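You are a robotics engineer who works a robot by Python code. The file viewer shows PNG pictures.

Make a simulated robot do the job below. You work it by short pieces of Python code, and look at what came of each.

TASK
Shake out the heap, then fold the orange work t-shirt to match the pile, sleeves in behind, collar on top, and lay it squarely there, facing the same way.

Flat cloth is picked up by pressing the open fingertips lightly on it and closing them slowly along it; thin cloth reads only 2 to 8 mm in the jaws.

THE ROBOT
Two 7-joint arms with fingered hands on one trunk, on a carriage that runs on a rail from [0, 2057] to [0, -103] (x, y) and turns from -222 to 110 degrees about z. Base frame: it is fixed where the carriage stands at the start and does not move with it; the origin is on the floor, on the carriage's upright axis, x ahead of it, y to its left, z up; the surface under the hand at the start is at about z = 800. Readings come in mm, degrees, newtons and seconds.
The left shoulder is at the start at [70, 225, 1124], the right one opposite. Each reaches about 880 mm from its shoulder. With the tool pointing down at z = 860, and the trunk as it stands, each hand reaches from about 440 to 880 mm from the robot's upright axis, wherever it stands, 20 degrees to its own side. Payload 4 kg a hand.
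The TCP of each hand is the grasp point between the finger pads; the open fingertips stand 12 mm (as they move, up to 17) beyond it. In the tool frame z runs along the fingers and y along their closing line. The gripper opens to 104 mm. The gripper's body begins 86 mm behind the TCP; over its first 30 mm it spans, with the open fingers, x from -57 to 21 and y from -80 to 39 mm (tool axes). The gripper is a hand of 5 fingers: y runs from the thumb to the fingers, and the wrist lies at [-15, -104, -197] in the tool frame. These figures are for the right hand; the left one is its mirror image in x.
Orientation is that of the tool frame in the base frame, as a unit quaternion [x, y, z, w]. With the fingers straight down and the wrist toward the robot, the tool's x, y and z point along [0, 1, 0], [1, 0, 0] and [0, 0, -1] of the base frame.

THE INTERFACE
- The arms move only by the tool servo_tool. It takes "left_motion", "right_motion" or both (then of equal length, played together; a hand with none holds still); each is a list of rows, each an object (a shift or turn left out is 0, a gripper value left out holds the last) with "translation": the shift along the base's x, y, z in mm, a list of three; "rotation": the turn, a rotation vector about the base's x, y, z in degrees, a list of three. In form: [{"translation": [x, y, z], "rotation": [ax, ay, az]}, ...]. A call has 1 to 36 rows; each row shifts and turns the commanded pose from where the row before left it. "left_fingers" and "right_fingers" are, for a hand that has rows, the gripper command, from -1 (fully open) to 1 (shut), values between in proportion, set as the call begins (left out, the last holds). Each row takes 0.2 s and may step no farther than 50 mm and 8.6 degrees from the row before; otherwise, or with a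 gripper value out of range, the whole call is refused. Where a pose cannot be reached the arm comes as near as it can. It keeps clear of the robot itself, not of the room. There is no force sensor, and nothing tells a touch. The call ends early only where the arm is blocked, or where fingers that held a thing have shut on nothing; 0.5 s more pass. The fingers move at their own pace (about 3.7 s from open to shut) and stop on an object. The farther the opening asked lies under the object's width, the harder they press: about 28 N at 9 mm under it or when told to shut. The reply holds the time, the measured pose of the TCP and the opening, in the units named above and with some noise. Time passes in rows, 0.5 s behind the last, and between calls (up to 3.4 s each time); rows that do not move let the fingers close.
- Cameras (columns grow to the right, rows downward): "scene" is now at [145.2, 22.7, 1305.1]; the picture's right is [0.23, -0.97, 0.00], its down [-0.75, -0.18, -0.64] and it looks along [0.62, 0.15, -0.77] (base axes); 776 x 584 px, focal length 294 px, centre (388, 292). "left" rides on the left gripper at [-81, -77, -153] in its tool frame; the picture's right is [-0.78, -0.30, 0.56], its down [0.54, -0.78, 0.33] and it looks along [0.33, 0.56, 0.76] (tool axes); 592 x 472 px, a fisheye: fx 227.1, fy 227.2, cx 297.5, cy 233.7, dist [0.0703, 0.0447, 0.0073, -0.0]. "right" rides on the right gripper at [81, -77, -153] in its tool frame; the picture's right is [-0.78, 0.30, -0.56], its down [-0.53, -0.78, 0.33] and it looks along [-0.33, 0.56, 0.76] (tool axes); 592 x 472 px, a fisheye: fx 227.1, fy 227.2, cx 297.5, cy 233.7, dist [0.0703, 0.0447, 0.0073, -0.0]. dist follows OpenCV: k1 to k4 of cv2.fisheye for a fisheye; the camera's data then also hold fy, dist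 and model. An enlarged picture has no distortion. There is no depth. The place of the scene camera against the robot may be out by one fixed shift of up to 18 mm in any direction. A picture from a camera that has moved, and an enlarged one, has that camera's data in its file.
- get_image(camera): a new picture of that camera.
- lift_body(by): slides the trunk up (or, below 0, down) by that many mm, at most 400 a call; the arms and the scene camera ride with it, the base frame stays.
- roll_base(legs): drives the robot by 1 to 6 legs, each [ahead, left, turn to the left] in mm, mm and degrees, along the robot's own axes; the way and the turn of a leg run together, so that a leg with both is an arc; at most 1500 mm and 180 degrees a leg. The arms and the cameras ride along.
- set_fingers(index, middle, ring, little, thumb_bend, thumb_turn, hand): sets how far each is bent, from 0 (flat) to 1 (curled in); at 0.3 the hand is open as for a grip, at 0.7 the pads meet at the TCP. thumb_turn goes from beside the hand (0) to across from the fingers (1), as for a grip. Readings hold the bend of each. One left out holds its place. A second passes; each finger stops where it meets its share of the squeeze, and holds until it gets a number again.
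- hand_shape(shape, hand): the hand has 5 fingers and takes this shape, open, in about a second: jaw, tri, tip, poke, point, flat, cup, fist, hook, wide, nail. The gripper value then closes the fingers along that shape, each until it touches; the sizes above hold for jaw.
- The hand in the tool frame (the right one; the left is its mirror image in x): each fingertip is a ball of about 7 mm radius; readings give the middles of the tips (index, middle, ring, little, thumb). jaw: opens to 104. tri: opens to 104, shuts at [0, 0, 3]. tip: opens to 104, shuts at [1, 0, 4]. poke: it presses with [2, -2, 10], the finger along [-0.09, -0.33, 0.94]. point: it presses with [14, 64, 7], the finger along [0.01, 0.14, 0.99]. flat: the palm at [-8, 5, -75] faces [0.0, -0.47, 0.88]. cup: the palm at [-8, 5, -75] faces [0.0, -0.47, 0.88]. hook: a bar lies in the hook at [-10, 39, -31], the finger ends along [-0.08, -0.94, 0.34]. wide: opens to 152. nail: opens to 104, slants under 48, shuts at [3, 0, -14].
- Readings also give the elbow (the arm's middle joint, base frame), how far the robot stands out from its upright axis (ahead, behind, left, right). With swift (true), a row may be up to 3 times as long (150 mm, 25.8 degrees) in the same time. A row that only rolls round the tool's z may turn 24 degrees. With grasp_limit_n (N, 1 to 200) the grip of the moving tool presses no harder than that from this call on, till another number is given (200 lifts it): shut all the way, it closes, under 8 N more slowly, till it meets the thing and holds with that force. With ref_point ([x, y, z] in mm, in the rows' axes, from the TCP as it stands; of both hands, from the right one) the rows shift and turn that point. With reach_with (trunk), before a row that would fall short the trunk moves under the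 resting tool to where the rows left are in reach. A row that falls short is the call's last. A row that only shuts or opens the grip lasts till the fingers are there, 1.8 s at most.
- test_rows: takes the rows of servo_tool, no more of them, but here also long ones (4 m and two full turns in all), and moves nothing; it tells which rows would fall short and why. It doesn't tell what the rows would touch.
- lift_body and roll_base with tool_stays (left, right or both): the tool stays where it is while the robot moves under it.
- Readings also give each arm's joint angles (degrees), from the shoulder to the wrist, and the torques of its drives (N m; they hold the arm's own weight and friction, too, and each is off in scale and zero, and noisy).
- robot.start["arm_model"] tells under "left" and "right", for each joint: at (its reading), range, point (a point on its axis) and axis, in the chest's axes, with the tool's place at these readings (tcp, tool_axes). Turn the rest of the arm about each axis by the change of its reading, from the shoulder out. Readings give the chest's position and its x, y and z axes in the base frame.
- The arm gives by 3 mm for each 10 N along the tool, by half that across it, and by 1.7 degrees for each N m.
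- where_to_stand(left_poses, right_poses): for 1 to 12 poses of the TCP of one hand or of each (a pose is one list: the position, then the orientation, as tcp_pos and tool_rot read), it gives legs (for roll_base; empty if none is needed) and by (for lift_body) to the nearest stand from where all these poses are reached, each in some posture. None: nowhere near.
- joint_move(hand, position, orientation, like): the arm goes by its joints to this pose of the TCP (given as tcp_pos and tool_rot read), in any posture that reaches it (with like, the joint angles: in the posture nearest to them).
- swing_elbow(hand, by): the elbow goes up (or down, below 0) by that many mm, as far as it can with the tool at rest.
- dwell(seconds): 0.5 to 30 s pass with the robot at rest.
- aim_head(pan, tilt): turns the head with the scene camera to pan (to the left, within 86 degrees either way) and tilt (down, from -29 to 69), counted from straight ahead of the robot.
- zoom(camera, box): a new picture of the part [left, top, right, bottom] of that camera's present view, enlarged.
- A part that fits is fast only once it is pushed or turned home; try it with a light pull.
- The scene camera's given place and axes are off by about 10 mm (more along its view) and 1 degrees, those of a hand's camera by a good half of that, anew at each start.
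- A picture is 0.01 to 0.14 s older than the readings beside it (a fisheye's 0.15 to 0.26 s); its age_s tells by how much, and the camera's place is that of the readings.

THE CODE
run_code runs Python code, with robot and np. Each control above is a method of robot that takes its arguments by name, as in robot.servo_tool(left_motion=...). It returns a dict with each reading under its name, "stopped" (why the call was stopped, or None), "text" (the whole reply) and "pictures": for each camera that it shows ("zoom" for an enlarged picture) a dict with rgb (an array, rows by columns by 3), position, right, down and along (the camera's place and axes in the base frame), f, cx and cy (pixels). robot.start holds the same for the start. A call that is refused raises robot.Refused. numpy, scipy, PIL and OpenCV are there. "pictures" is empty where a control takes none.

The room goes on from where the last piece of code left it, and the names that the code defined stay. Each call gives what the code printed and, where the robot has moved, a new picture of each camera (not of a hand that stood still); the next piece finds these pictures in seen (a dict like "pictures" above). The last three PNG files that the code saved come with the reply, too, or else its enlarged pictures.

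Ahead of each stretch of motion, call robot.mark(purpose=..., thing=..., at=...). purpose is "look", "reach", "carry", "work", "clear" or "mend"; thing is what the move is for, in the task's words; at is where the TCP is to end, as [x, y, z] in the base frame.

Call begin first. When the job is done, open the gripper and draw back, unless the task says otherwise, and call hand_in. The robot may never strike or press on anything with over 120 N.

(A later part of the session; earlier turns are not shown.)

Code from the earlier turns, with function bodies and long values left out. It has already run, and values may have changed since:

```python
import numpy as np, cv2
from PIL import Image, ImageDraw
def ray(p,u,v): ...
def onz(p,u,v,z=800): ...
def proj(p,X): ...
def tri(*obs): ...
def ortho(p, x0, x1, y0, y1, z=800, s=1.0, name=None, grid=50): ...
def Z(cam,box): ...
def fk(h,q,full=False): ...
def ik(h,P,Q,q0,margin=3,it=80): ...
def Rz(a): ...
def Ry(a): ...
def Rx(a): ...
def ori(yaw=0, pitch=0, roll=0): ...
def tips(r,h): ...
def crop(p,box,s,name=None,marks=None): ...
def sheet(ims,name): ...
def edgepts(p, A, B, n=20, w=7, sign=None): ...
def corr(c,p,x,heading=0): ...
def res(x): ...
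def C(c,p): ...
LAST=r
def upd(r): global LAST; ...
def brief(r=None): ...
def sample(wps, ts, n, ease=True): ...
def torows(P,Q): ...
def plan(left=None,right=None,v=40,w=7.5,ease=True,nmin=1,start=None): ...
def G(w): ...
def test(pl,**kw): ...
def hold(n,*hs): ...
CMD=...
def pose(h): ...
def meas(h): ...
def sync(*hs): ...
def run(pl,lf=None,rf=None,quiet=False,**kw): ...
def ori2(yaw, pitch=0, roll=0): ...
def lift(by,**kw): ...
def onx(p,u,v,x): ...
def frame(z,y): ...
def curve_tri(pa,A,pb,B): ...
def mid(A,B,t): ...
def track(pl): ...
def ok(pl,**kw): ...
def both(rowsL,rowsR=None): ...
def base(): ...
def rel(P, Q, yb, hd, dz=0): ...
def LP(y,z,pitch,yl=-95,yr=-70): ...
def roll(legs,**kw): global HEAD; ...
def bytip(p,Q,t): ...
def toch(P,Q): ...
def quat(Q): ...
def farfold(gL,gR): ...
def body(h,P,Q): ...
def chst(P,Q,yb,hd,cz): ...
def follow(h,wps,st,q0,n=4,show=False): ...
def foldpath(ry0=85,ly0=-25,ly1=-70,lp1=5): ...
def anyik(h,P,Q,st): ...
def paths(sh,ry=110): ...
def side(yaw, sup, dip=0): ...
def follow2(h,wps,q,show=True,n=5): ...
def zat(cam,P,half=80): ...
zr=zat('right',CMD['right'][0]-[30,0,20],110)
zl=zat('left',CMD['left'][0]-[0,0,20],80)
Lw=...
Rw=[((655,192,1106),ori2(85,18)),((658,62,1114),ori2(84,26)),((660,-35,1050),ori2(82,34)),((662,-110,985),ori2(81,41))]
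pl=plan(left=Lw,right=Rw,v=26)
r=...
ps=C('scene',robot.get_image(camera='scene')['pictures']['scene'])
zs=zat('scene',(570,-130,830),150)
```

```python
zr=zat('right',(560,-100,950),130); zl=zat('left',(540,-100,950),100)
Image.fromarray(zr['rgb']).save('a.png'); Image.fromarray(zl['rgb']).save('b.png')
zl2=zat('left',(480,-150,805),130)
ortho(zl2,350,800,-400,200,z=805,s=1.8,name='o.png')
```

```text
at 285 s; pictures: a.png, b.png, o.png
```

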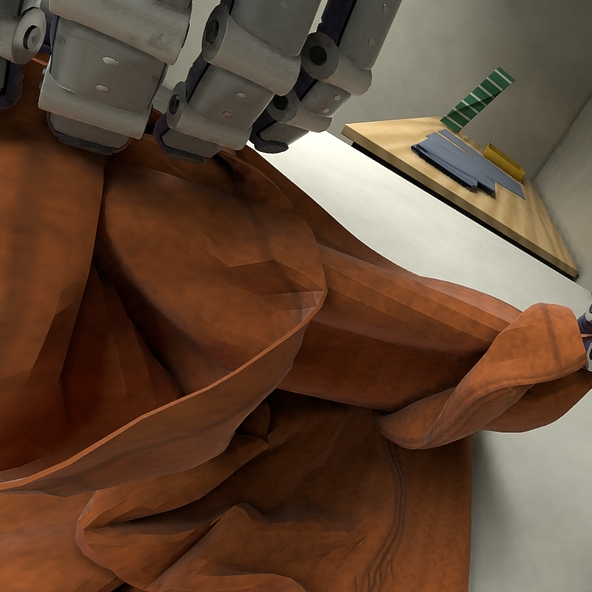

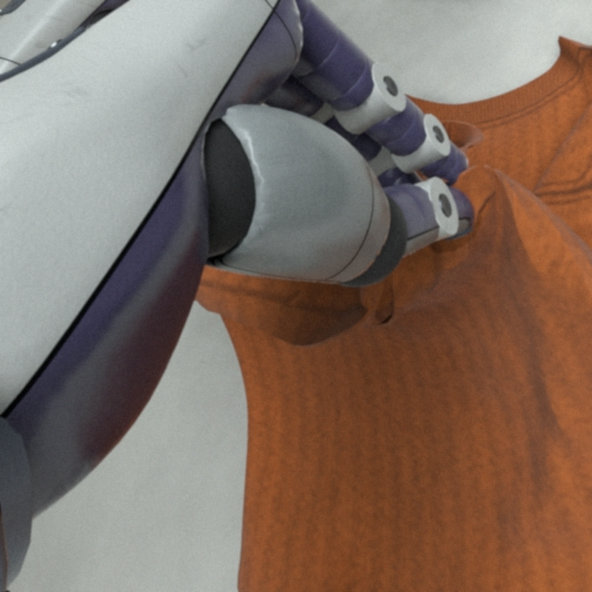

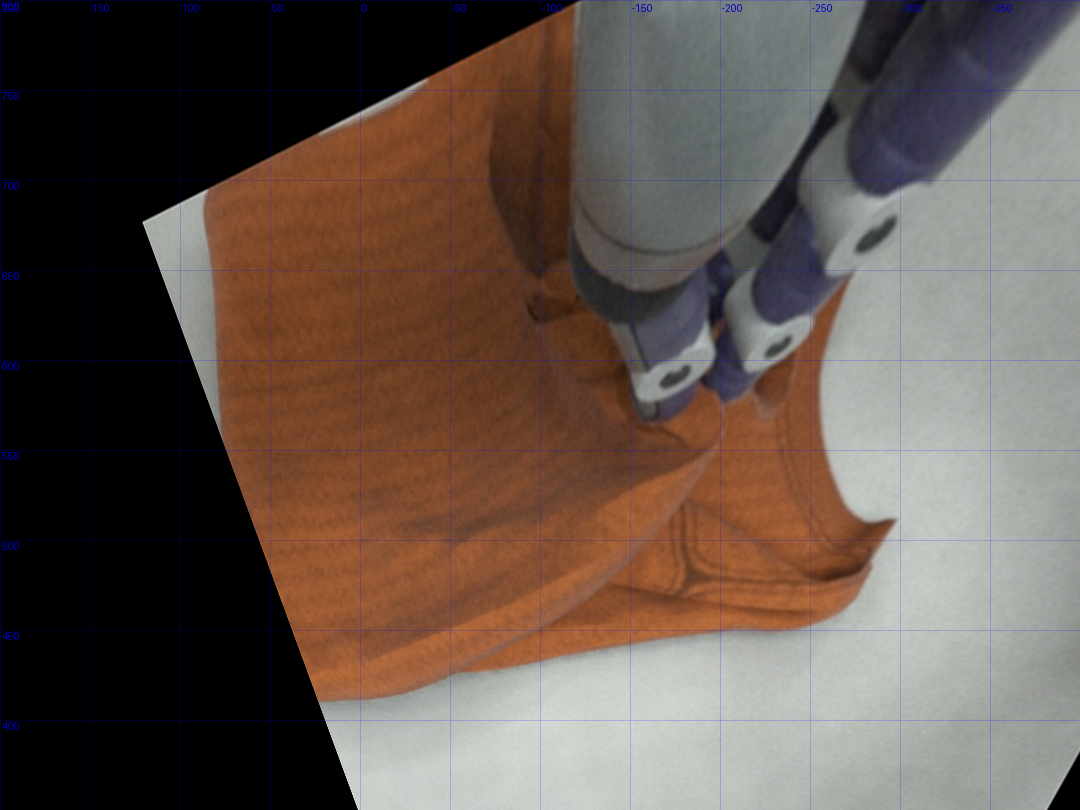

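```python
robot.mark(purpose='work',thing='fold the hem of the orange t-shirt over to the shoulders',at=[671,-211,838])
Lw=[((461,-175,940),ori2(-64,7)),((460,-201,886),ori2(-62,4)),((460,-212,836),ori2(-60,2))]
Rw=[((668,-172,945),ori2(81,45)),((671,-198,889),ori2(82,48)),((671,-211,839),ori2(83,50))]
pl=plan(left=Lw,right=Rw,v=20)
if ok(pl): r=run(pl)
zs=zat('scene',(570,-100,830),130); Image.fromarray(zs['rgb']).save('c.png')
ortho(zs,350,800,-400,200,z=810,s=1.8,name='o.png')
zr=zat('right',(600,-210,820),130); Image.fromarray(zr['rgb']).save('a.png')
```

```text
10 rows OK
t 287.7 stopped None base [-4.1, -103.3, 20.2] chest z 1109.8
  left [459.5, -211.5, 836.2] z [0.02, -0.03, -1.0] y [0.5, -0.86, 0.03] w 0.0 q [74.6, -5.9, -88.8, 88.9, 63.8, -54.9, 17.5] elb [312.0, 195.0, 1021.0]
  right [670.8, -211.1, 838.6] z [0.1, 0.76, -0.65] y [0.08, 0.64, 0.76] w 0.0 q [25.2, 41.6, -4.7, 64.4, 125.4, -76.4, -86.7] elb [340.0, -455.0, 887.0]
  meas-cmd {'left': [-0.5, 0.5, 0.2], 'right': [-0.2, -0.1, -0.4]}
at 288 s; pictures: scene, right, left, c.png, o.png, a.png
```

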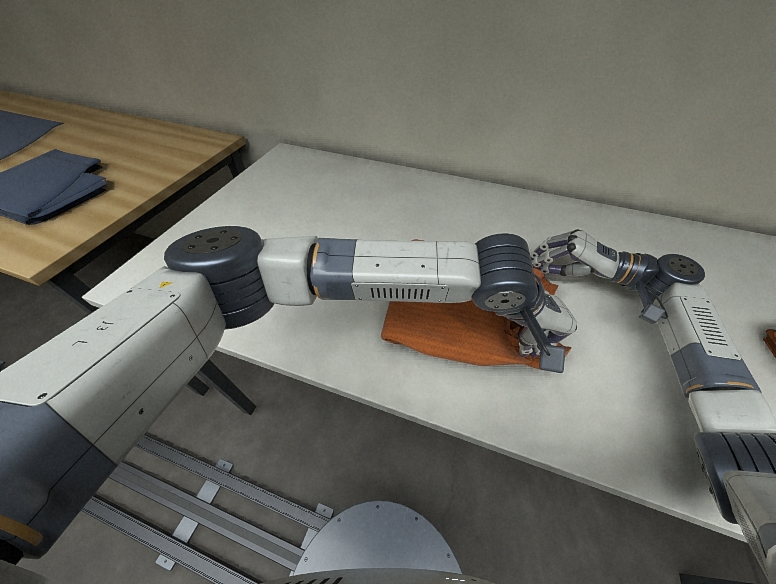

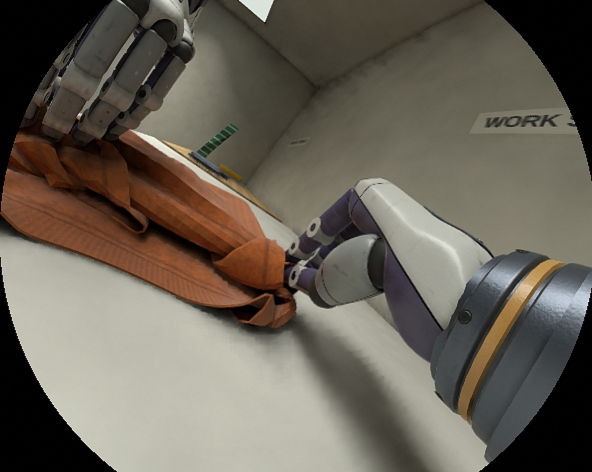

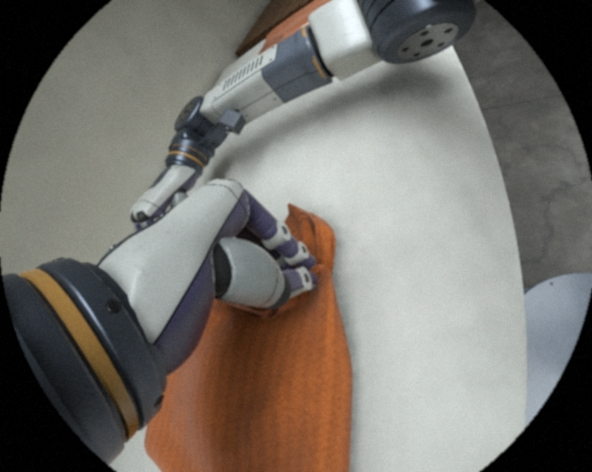

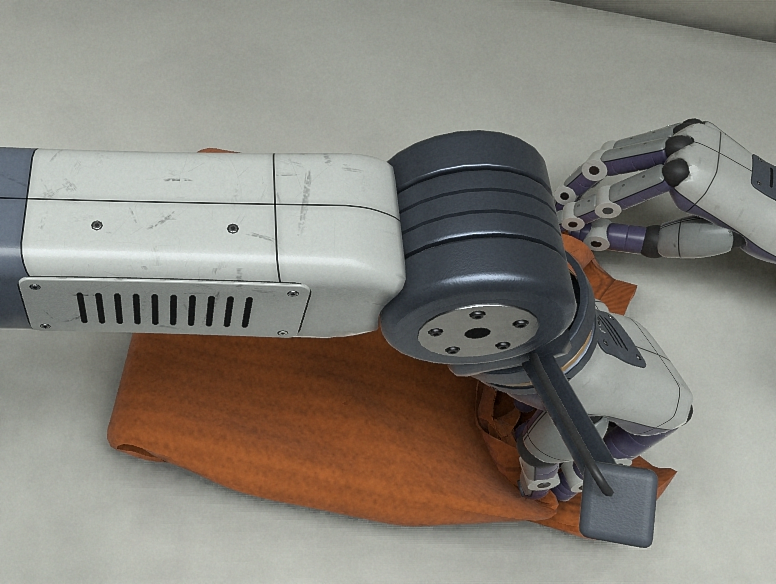

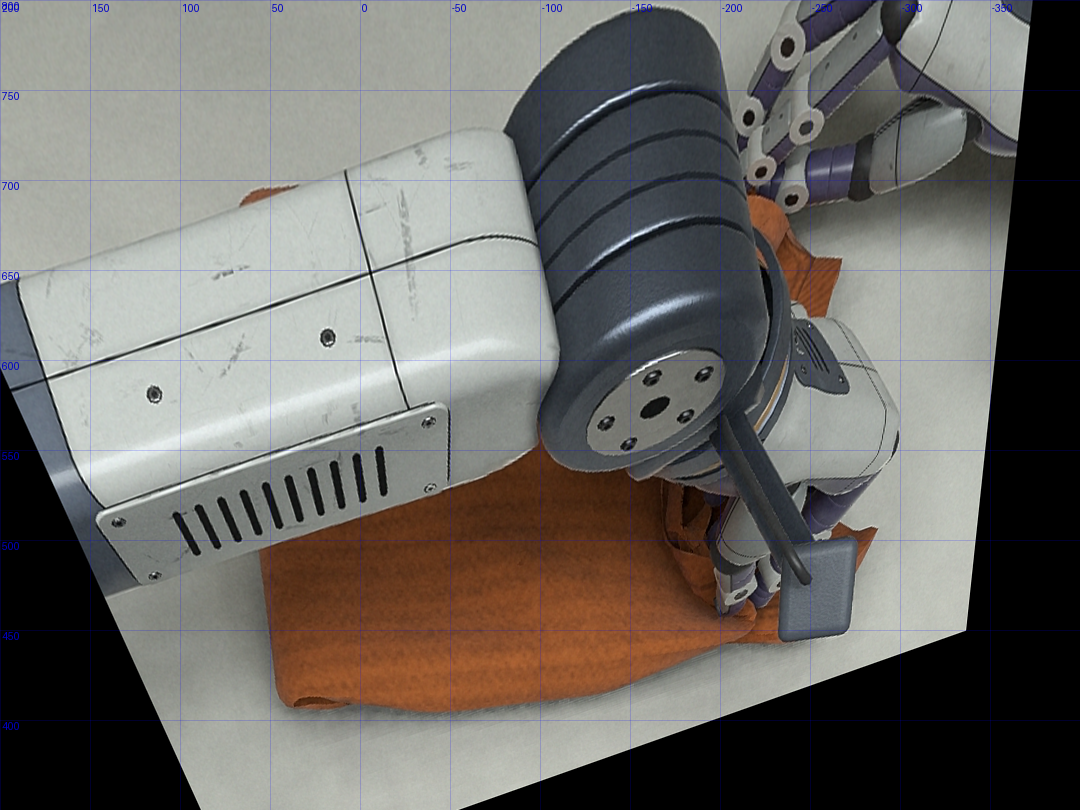

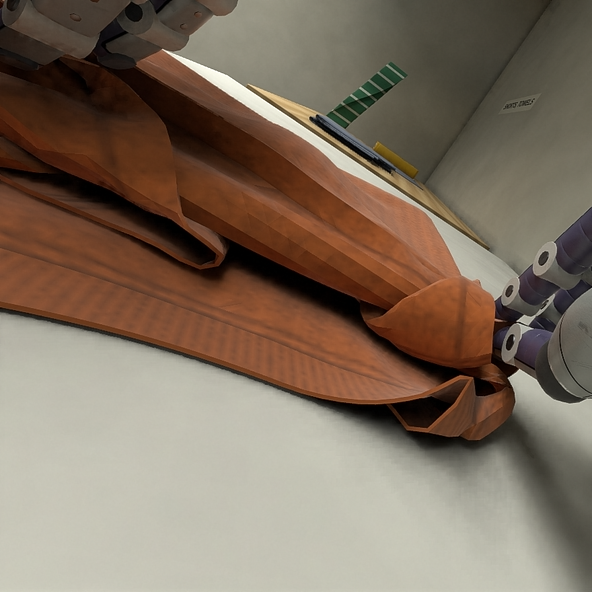

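```python
robot.mark(purpose='clear',thing='hem of the orange t-shirt',at=[675,-235,872])
PL,QL=CMD['left']; PR,QR=CMD['right']
pl=plan(left=[(PL+[0,0,3],QL)],right=[(PR+QR[:,1]*10,QR)],nmin=5,ease=False)
r=run(pl,lf=G(26),rf=G(26),quiet=True); print(r['t'],r['left_grip_width'],r['right_grip_width'])
PR2=CMD['right'][0]
robot.mark(purpose='reach',thing='shoulder corners of the folded t-shirt',at=[672,-222,895])
pl=plan(left=[(PL+[0,0,35],QL),((452,-216,890),ori2(-25,8)),((448,-218,893),ori2(-3,12))],
        right=[(PR2-QR[:,2]*25+[0,0,16],QR),((674,-232,890),ori2(105,28)),((674,-224,895),ori2(122,14))],v=20,w=7)
if ok(pl):
    a={k:v[:3] for k,v in pl.items()}; b={k:v[3:] for k,v in pl.items()}
    r=run(a,quiet=True); r=run(b,lf=G(62),rf=G(62))
zs=zat('scene',(570,-100,830),130); Image.fromarray(zs['rgb']).save('c.png')
zr=zat('right',(640,-220,820),110); Image.fromarray(zr['rgb']).save('a.png')
zl=zat('left',(480,-220,820),100); Image.fromarray(zl['rgb']).save('b.png')
```

```text
289.2 27.0 26.3
11 rows OK
t 292.6 stopped None base [-4.1, -103.3, 20.2] chest z 1110.3
  left [447.4, -217.4, 893.3] z [0.21, -0.01, -0.98] y [0.98, -0.05, 0.21] w 61.4 q [75.4, -18.1, -89.6, 98.8, 27.7, -96.9, 86.9] elb [319.0, 123.0, 1031.0]
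  right [674.5, -224.1, 894.3] z [-0.13, 0.2, -0.97] y [-0.52, 0.82, 0.23] w 61.4 q [65.9, 38.6, -34.5, 43.7, 99.5, -112.8, -94.3] elb [453.0, -391.0, 1014.0]
  meas-cmd {'left': [-0.6, 0.6, 0.3], 'right': [0.5, -0.1, -0.7]}
at 293 s; pictures: scene, right, left, c.png, a.png, b.png
```

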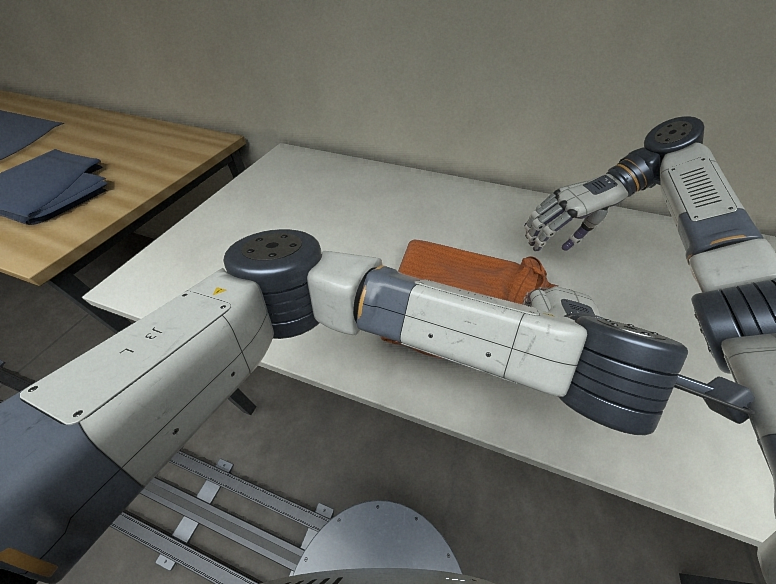

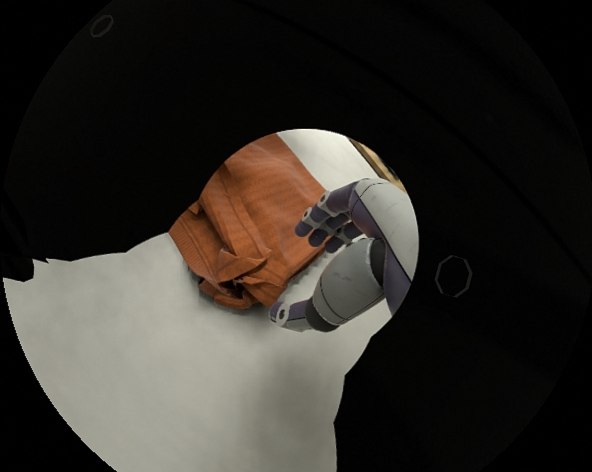

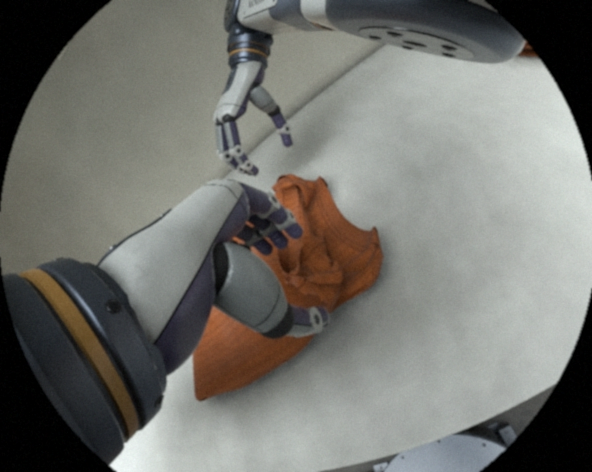

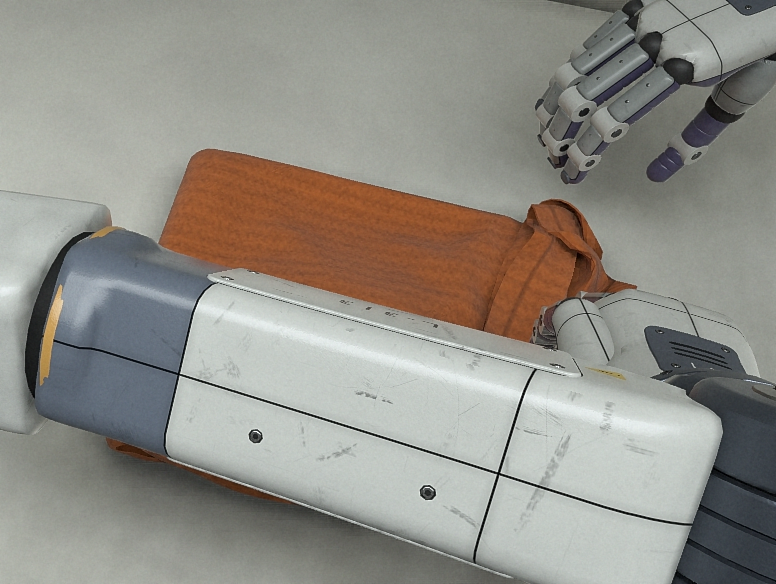

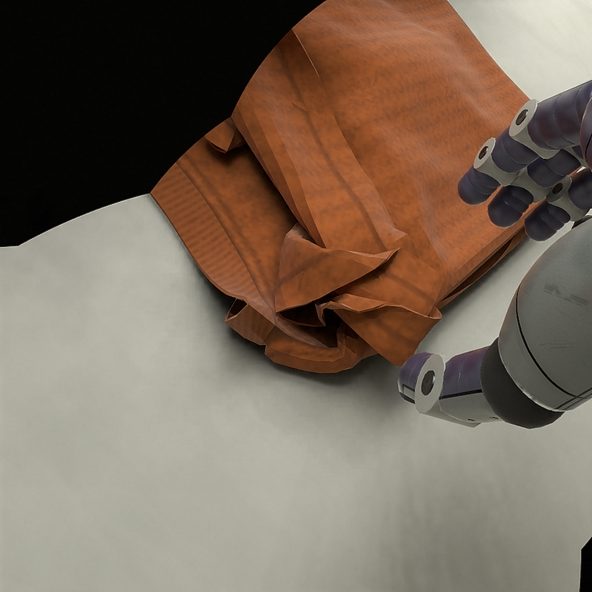

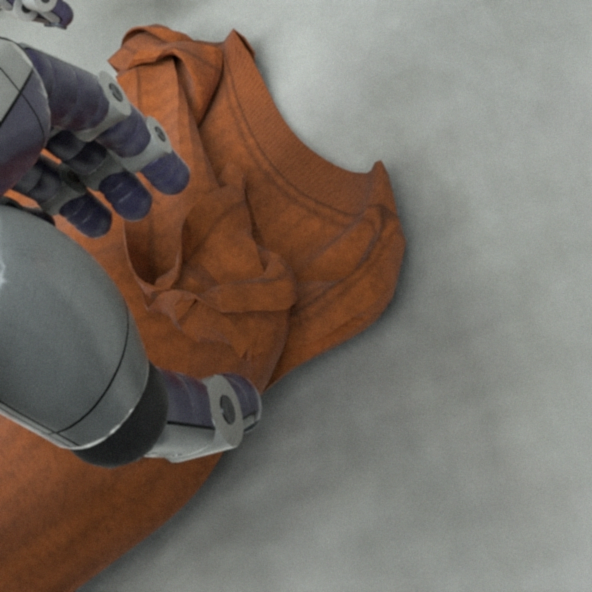

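```python
A=ortho(zr,560,740,-310,-130,z=815,s=4,grid=20); B=ortho(zl,410,590,-310,-130,z=815,s=4,grid=20)
S=Image.new('RGB',(A.width*2,A.height)); S.paste(A,(0,0)); S.paste(B,(A.width,0)); S.save('c.png')
zs2=zat('scene',(660,-220,820),40); Image.fromarray(zs2['rgb']).save('a.png')
zl3=zat('left',(660,-220,820),40); Image.fromarray(zl3['rgb']).save('b.png')
print(LAST['right_joint torques'] if 'right_joint torques' in LAST else [k for k in LAST if 'torq' in k])
print(tips(LAST,'left').round(), tips(LAST,'right').round())
```

```text
[19.23, 3.53, 2.74, 2.9, 0.9, -0.21, 0.01]
[[ 485. -226.  897.]
 [ 485. -208.  897.]
 [ 486. -192.  900.]
 [ 487. -177.  913.]
 [ 410. -215.  882.]] [[ 649. -195.  899.]
 [ 664. -186.  899.]
 [ 677. -177.  903.]
 [ 691. -171.  916.]
 [ 694. -257.  882.]]
at 293 s; pictures: c.png, a.png, b.png
```

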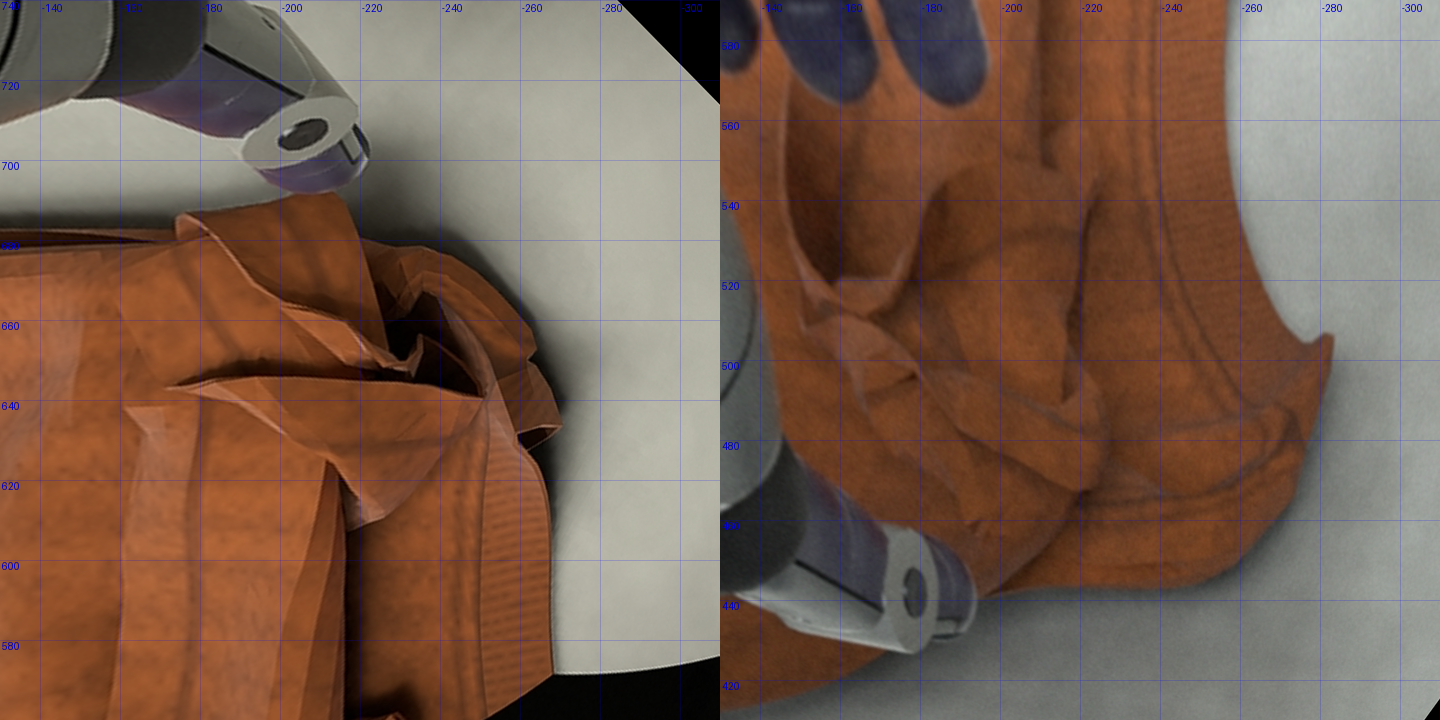

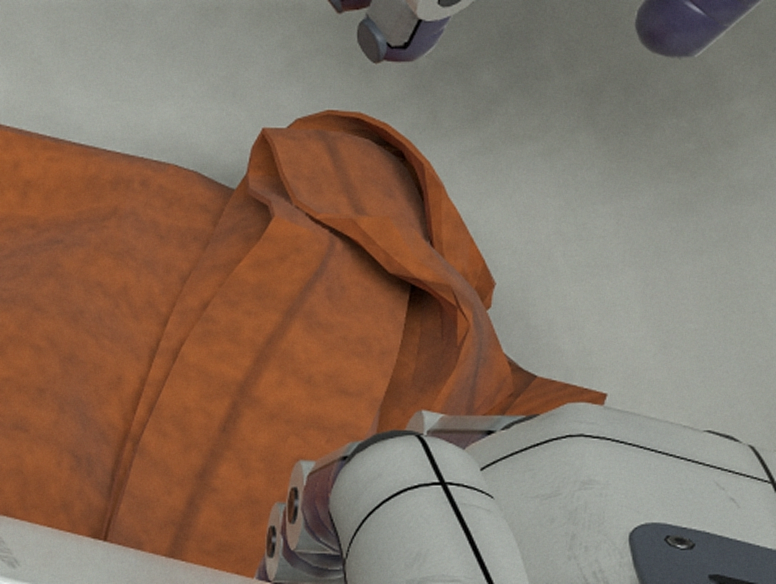

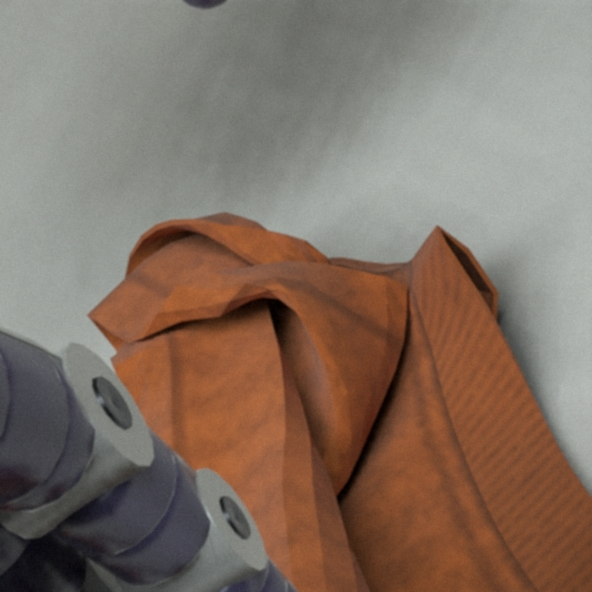

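```python
robot.mark(purpose='reach',thing='shoulder corners of the folded t-shirt',at=[672,-222,816])
QLg=ori2(4,13,0); QRg=ori2(111,11,2)
pl=plan(left=[((454,-210,850),QLg),((456,-209,816.5),QLg)],right=[((673,-224,852),QRg),((672,-223,816),QRg)],v=18)
if ok(pl):
    r=run(pl,lf=G(45),rf=G(50))
    print(tips(r,'left').round(1),tips(r,'right').round(1))
zr=zat('right',(665,-220,815),90); Image.fromarray(zr['rgb']).save('a.png')
zl=zat('left',(460,-220,815),80); Image.fromarray(zl['rgb']).save('b.png')
zs2=zat('scene',(660,-220,820),45); Image.fromarray(zs2['rgb']).save('c.png')
```

```text
5 rows OK
t 294.0 stopped None base [-4.1, -103.3, 20.2] chest z 1110.8
  left [454.6, -208.7, 819.1] z [0.23, 0.01, -0.97] y [0.97, 0.07, 0.23] w 44.8 q [61.5, -17.8, -93.6, 93.4, 12.6, -97.5, 87.6] elb [292.0, 115.0, 958.0]
  right [672.0, -222.6, 817.7] z [-0.1, 0.16, -0.98] y [-0.35, 0.92, 0.19] w 49.6 q [55.1, 40.7, -33.0, 50.3, 97.8, -100.1, -89.4] elb [430.0, -410.0, 973.0]
  meas-cmd {'left': [-1.4, 0.3, 2.6], 'right': [0.0, 0.4, 1.7]}
[[ 484.  -212.5  821.9]
 [ 484.  -195.8  821.4]
 [ 481.5 -179.9  825.7]
 [ 480.1 -164.9  838.1]
 [ 427.3 -210.8  810.1]] [[ 654.7 -195.2  819.9]
 [ 670.6 -189.   819. ]
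 [ 685.8 -183.   822.9]
 [ 699.5 -177.9  834.6]
 [ 683.6 -251.4  809.1]]
at 294 s; pictures: scene, right, left, a.png, b.png, c.png
```

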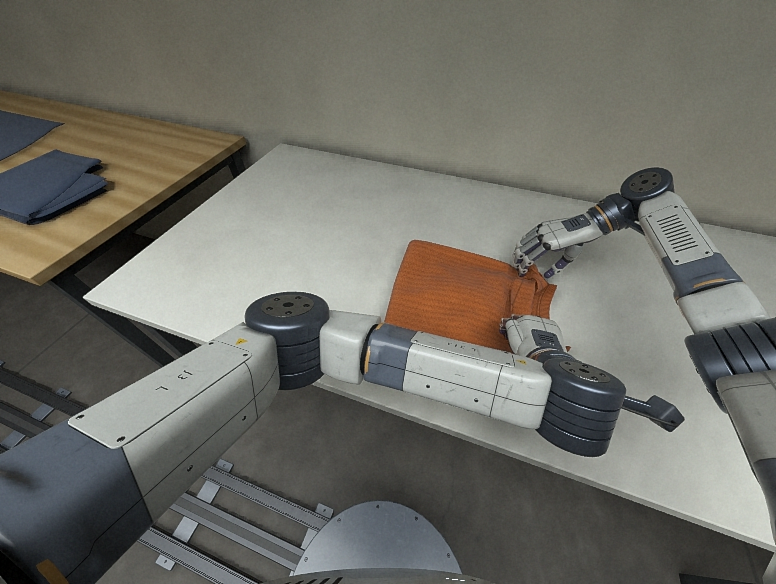

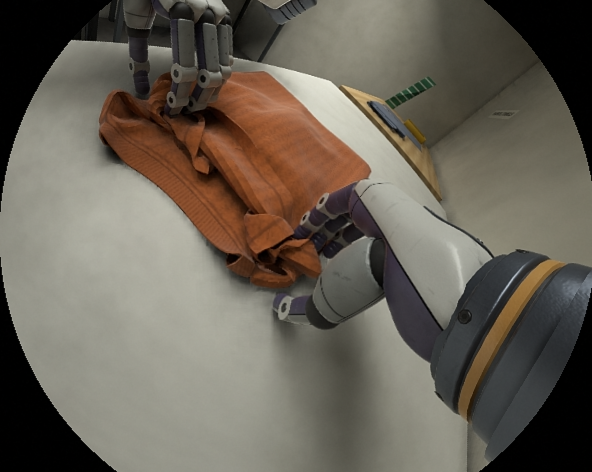

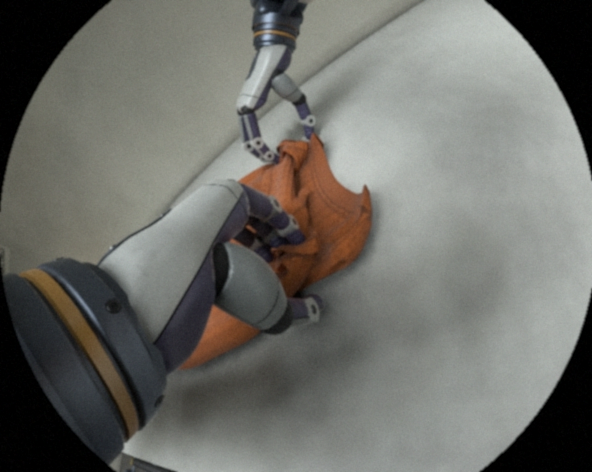

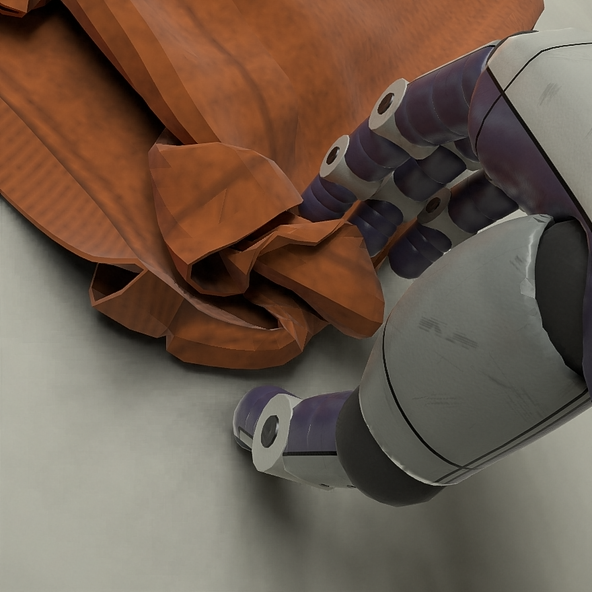

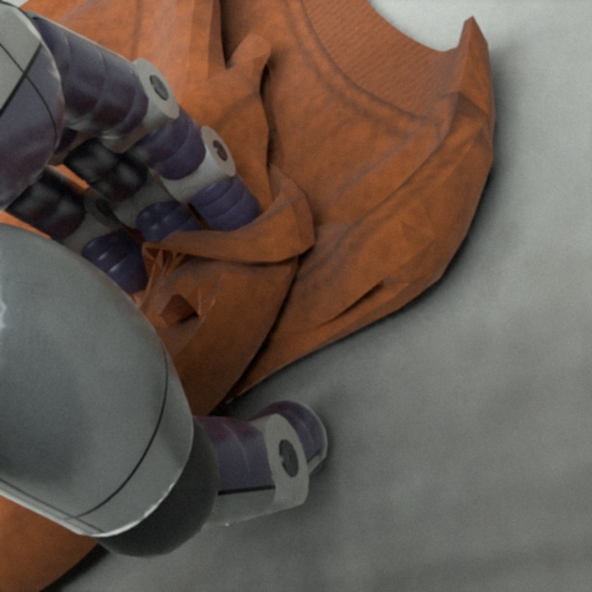

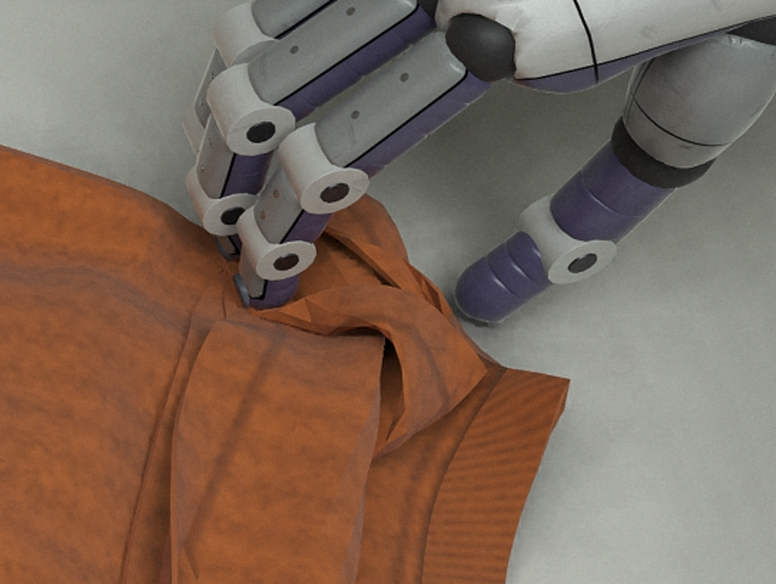

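```python
robot.mark(purpose='work',thing='take the folded t-shirt by its shoulders',at=[665,-205,818])
def scoop(h,w0,Q1,slip=4,dz=-1.5):
    P,Q=CMD[h]; t0=P+Q@np.array([0,w0/2+7,4]); yh=Q[:,1]*[1,1,0]; yh/=np.linalg.norm(yh); out=[]
    for s in(0.33,0.66,1):
        Qs=mid(Q,Q1,s); t=t0-yh*slip*s+[0,0,dz*s]
        out.append((t-Qs@np.array([0,w0*(1-s)/2+7,4]),Qs))
    return out
Lw=scoop('left',45,ori2(3,19,0)); Rw=scoop('right',50,ori2(110,18,2))
print([w[0].round(1) for w in Lw],[w[0].round(1) for w in Rw])
pl=plan(left=Lw,right=Rw,nmin=8,ease=False)
for k in pl: pl[k]=pl[k]+[{'translation':[0,0,0],'rotation':[0,0,0]}]*3
if ok(pl):
    r=run(pl,lf=1,rf=1)
    print(tips(r,'left').round(1),tips(r,'right').round(1))
zr=zat('right',(665,-210,820),90); Image.fromarray(zr['rgb']).save('a.png')
zl=zat('left',(470,-220,820),80); Image.fromarray(zl['rgb']).save('b.png')
zs2=zat('scene',(660,-220,820),45); Image.fromarray(zs2['rgb']).save('c.png')
```

```text
[array([ 461.9, -208.5,  816.9]), array([ 467.8, -208. ,  817.8]), array([ 473.7, -207.6,  819.3])] [array([ 669.4, -216.7,  816.1]), array([ 667. , -210.4,  816.9]), array([ 664.6, -204.1,  818.3])]
11 rows OK
t 297.0 stopped None base [-4.1, -103.3, 20.2] chest z 1110.5
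  left [471.9, -207.8, 821.6] z [0.33, 0.02, -0.94] y [0.94, 0.05, 0.33] w 1.1 q [56.6, -17.0, -92.3, 92.7, 1.6, -95.6, 83.2] elb [279.0, 115.0, 934.0]
  right [665.1, -203.6, 821.9] z [-0.13, 0.28, -0.95] y [-0.33, 0.89, 0.31] w 3.3 q [52.9, 39.6, -29.8, 49.9, 102.3, -99.7, -89.0] elb [426.0, -406.0, 963.0]
  meas-cmd {'left': [-1.8, -0.2, 2.4], 'right': [0.5, 0.5, 3.6]}
[[ 477.8 -215.2  818.3]
 [ 482.7 -195.5  823.5]
 [ 476.7 -180.1  822.9]
 [ 470.2 -165.7  834.7]
 [ 465.4 -207.   817.6]] [[ 653.8 -198.1  822.1]
 [ 670.3 -190.   819.9]
 [ 689.9 -192.   821.4]
 [ 705.1 -187.4  834. ]
 [ 667.  -214.5  815.6]]
at 297 s; pictures: scene, right, left, a.png, b.png, c.png
```

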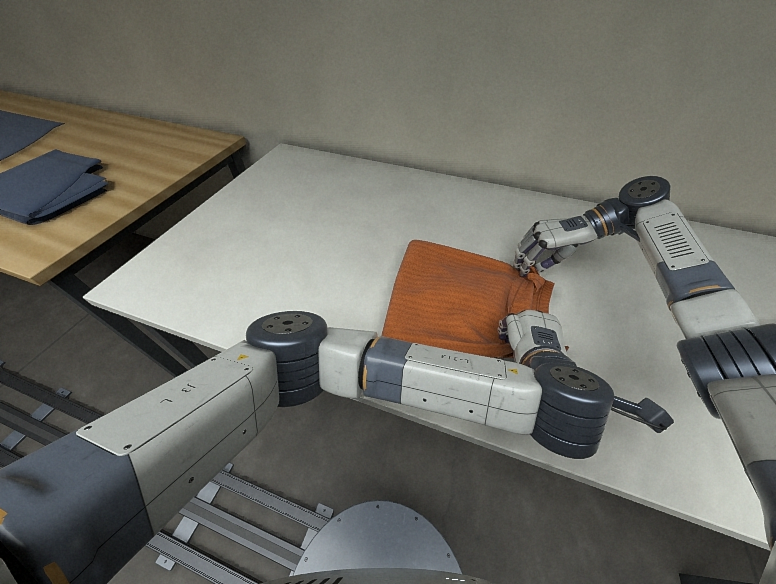

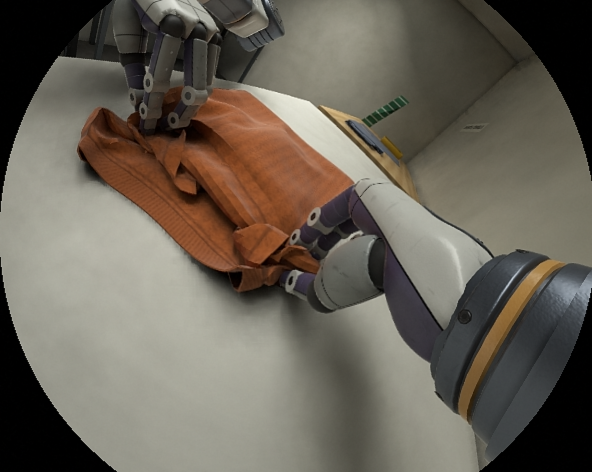

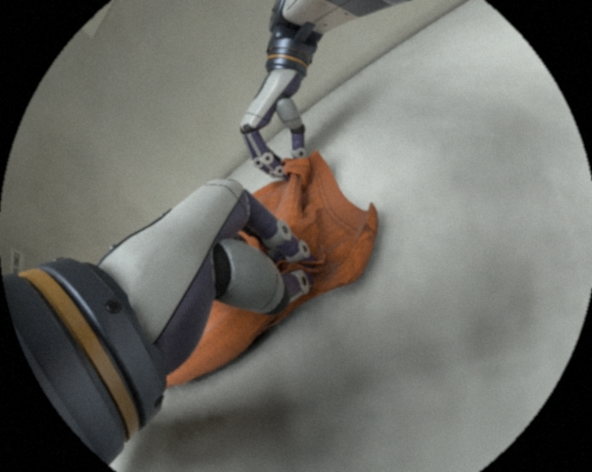

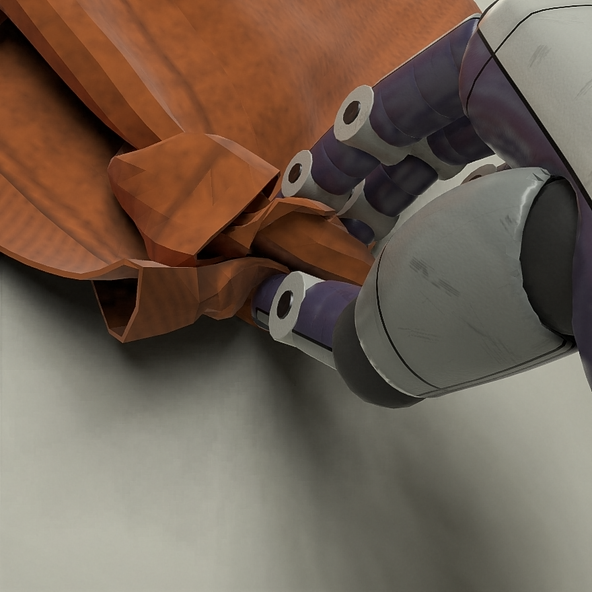

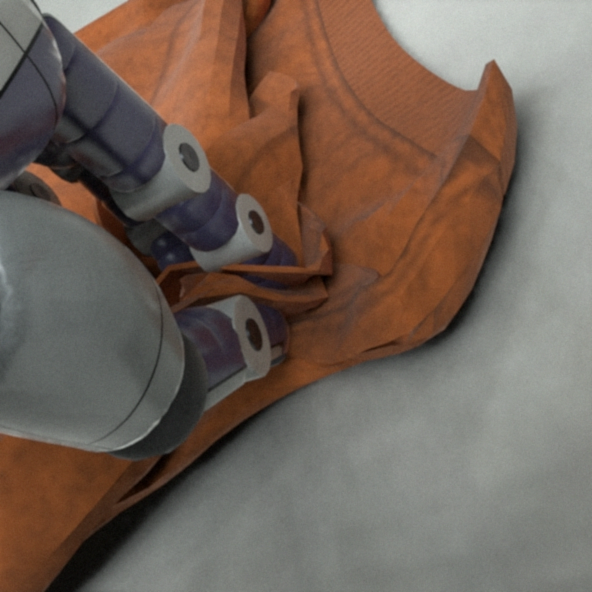

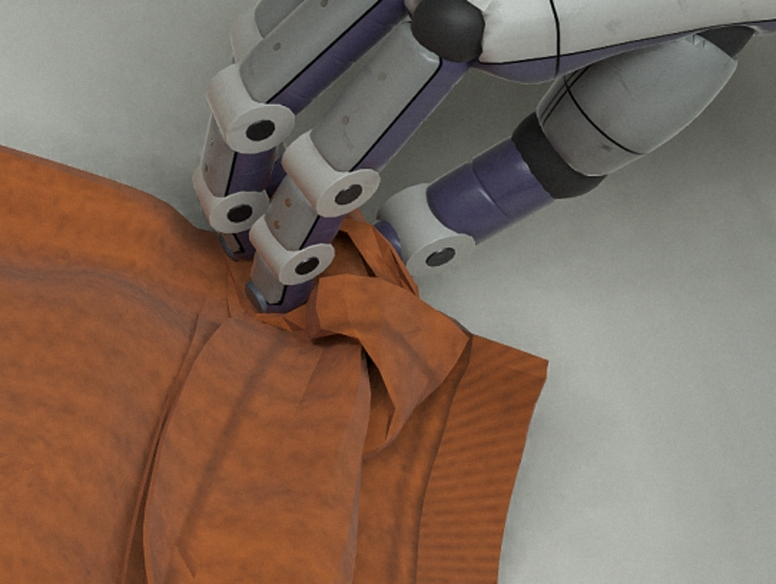

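```python
robot.mark(purpose='carry',thing='folded orange t-shirt',at=[665,-196,870])
pl=plan(left=[((471,-198,868),ori2(-4,17,0))],right=[((664,-196,871),ori2(104,16,1))],v=14)
if ok(pl): r=run(pl)
zr=zat('right',(600,-220,840),130); Image.fromarray(zr['rgb']).save('a.png')
zl=zat('left',(480,-215,840),100); Image.fromarray(zl['rgb']).save('b.png')
zs2=zat('scene',(570,-200,840),90); Image.fromarray(zs2['rgb']).save('c.png')
```

```text
4 rows OK
t 298.9 stopped None base [-4.1, -103.3, 20.2] chest z 1110.6
  left [470.2, -197.5, 867.9] z [0.29, -0.02, -0.96] y [0.95, -0.07, 0.3] w 1.1 q [62.5, -13.4, -87.2, 100.1, 10.6, -94.2, 77.0] elb [294.0, 142.0, 961.0]
  right [664.4, -195.4, 870.6] z [-0.09, 0.26, -0.96] y [-0.23, 0.93, 0.28] w 0.0 q [52.2, 44.2, -29.2, 62.6, 104.1, -94.3, -75.5] elb [418.0, -432.0, 971.0]
  meas-cmd {'left': [-0.8, 0.5, -0.1], 'right': [0.4, 0.6, -0.4]}
at 299 s; pictures: scene, right, left, a.png, b.png, c.png
```

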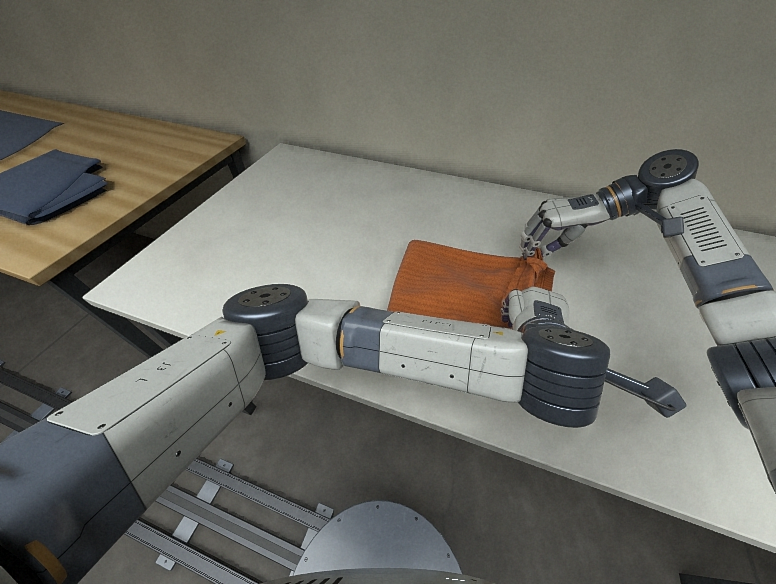

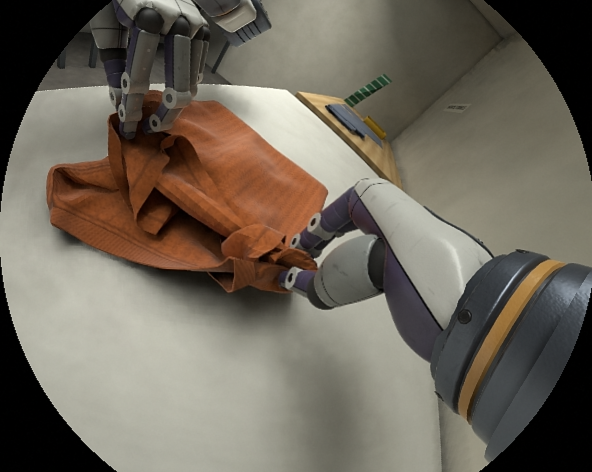

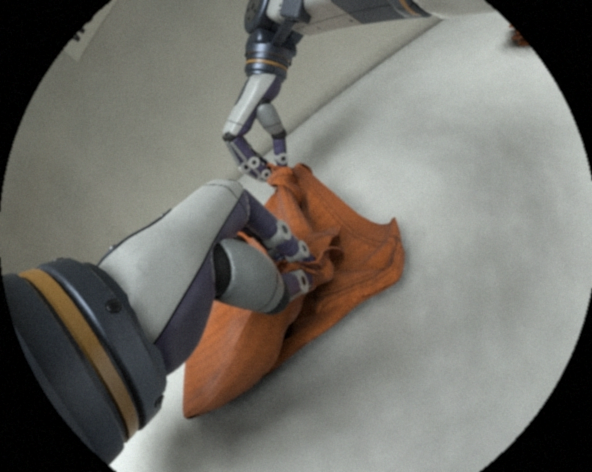

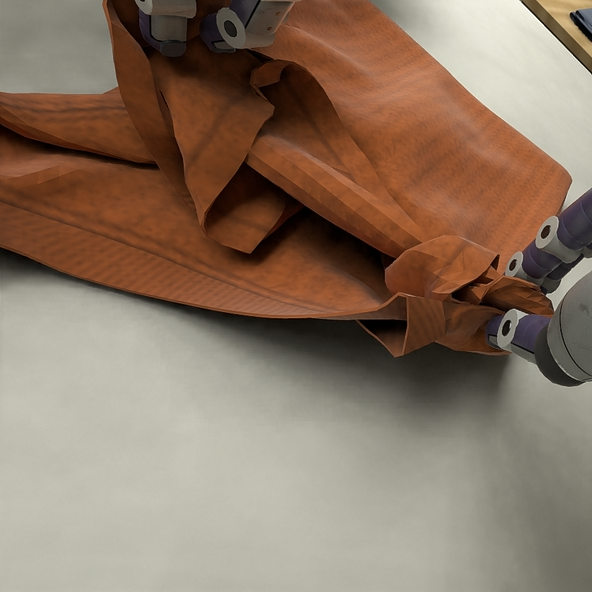

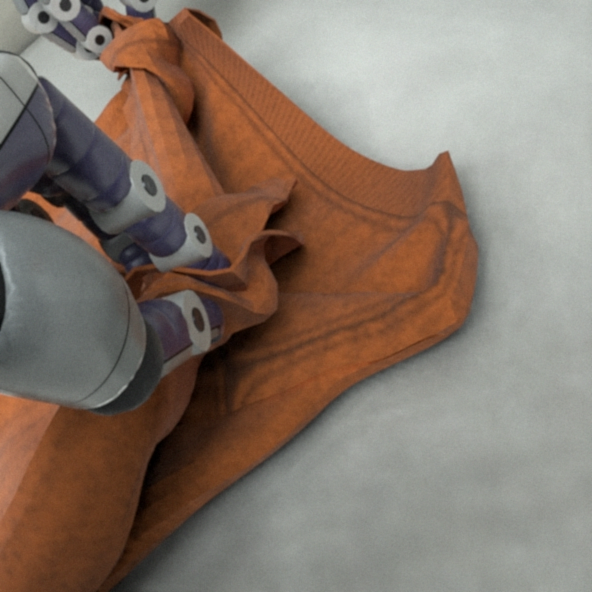

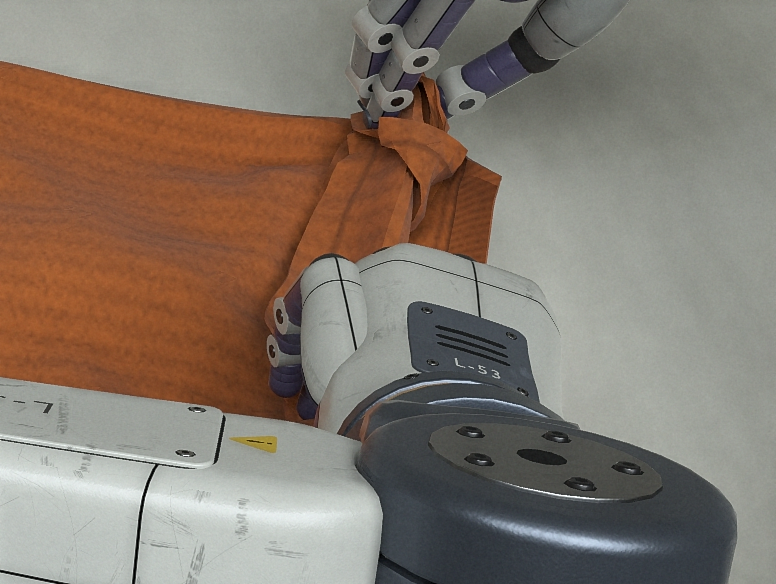

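```python
ortho(zl,400,580,-310,-130,z=806,s=4,grid=20,name='c.png')
zr2=zat('right',(460,-240,815),45); Image.fromarray(zr2['rgb']).save('a.png')
for yaw in(0,-10):
  for y in(-228,):
    pl=plan(left=[((466,-218,828),ori2(yaw,15)),((460,y,817),ori2(yaw,15)),((460,y,816),ori2(yaw,36))],right=[((655,-205,838),ori2(100,16))]*3)
    ok(pl)
st=(-103,20.2,1110)
for hd in(20,12,8):
    print(hd,follow('left',[((466,-218,828),ori2(0,15)),((460,-228,816),ori2(0,36))],(-103,hd,1110),LAST['left_joint angles']),follow('right',[((655,-205,838),ori2(100,16))],(-103,hd,1110),LAST['right_joint angles']))
```

```text
5 rows left hand would fall short: row 2 (row 2: the arm would meet the robot's body; short by 10.0 mm and 0.0 degrees; no clear posture reaches the last pose from here; it does with the tool turned by [-9.0, -11.0, -6.0] degrees about the base axes; with reach_with 
5 rows OK
20 (np.float64(0.019556348175921046), array([[  59.,  -17.,  -90.,   93.,    8.,  -95.,   81.],
       [  57.,  -18., -105.,   94.,  -14.,  -96.,   94.]])) (np.float64(0.02015939356566175), array([[ 45.,  47., -27.,  68., 104., -87., -75.]]))
12 (np.float64(0.04548109753622844), array([[  59.,  -10.,  -88.,   99.,    8., -100.,   83.],
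       [  58.,  -12., -104.,   98.,  -14., -101.,   95.]])) (np.float64(0.2869928553552029), array([[ 54.,  35., -34.,  59., 100., -90., -77.]]))
8 (np.float64(0.13301304948196926), array([[  59.,   -6.,  -87.,  102.,    7., -102.,   85.],
       [  58.,   -8., -103.,  101.,  -15., -104.,   95.]])) (np.float64(0.023566116325624276), array([[ 58.,  28., -36.,  53.,  98., -91., -79.]]))
at 299 s; pictures: scene, c.png, a.png
```

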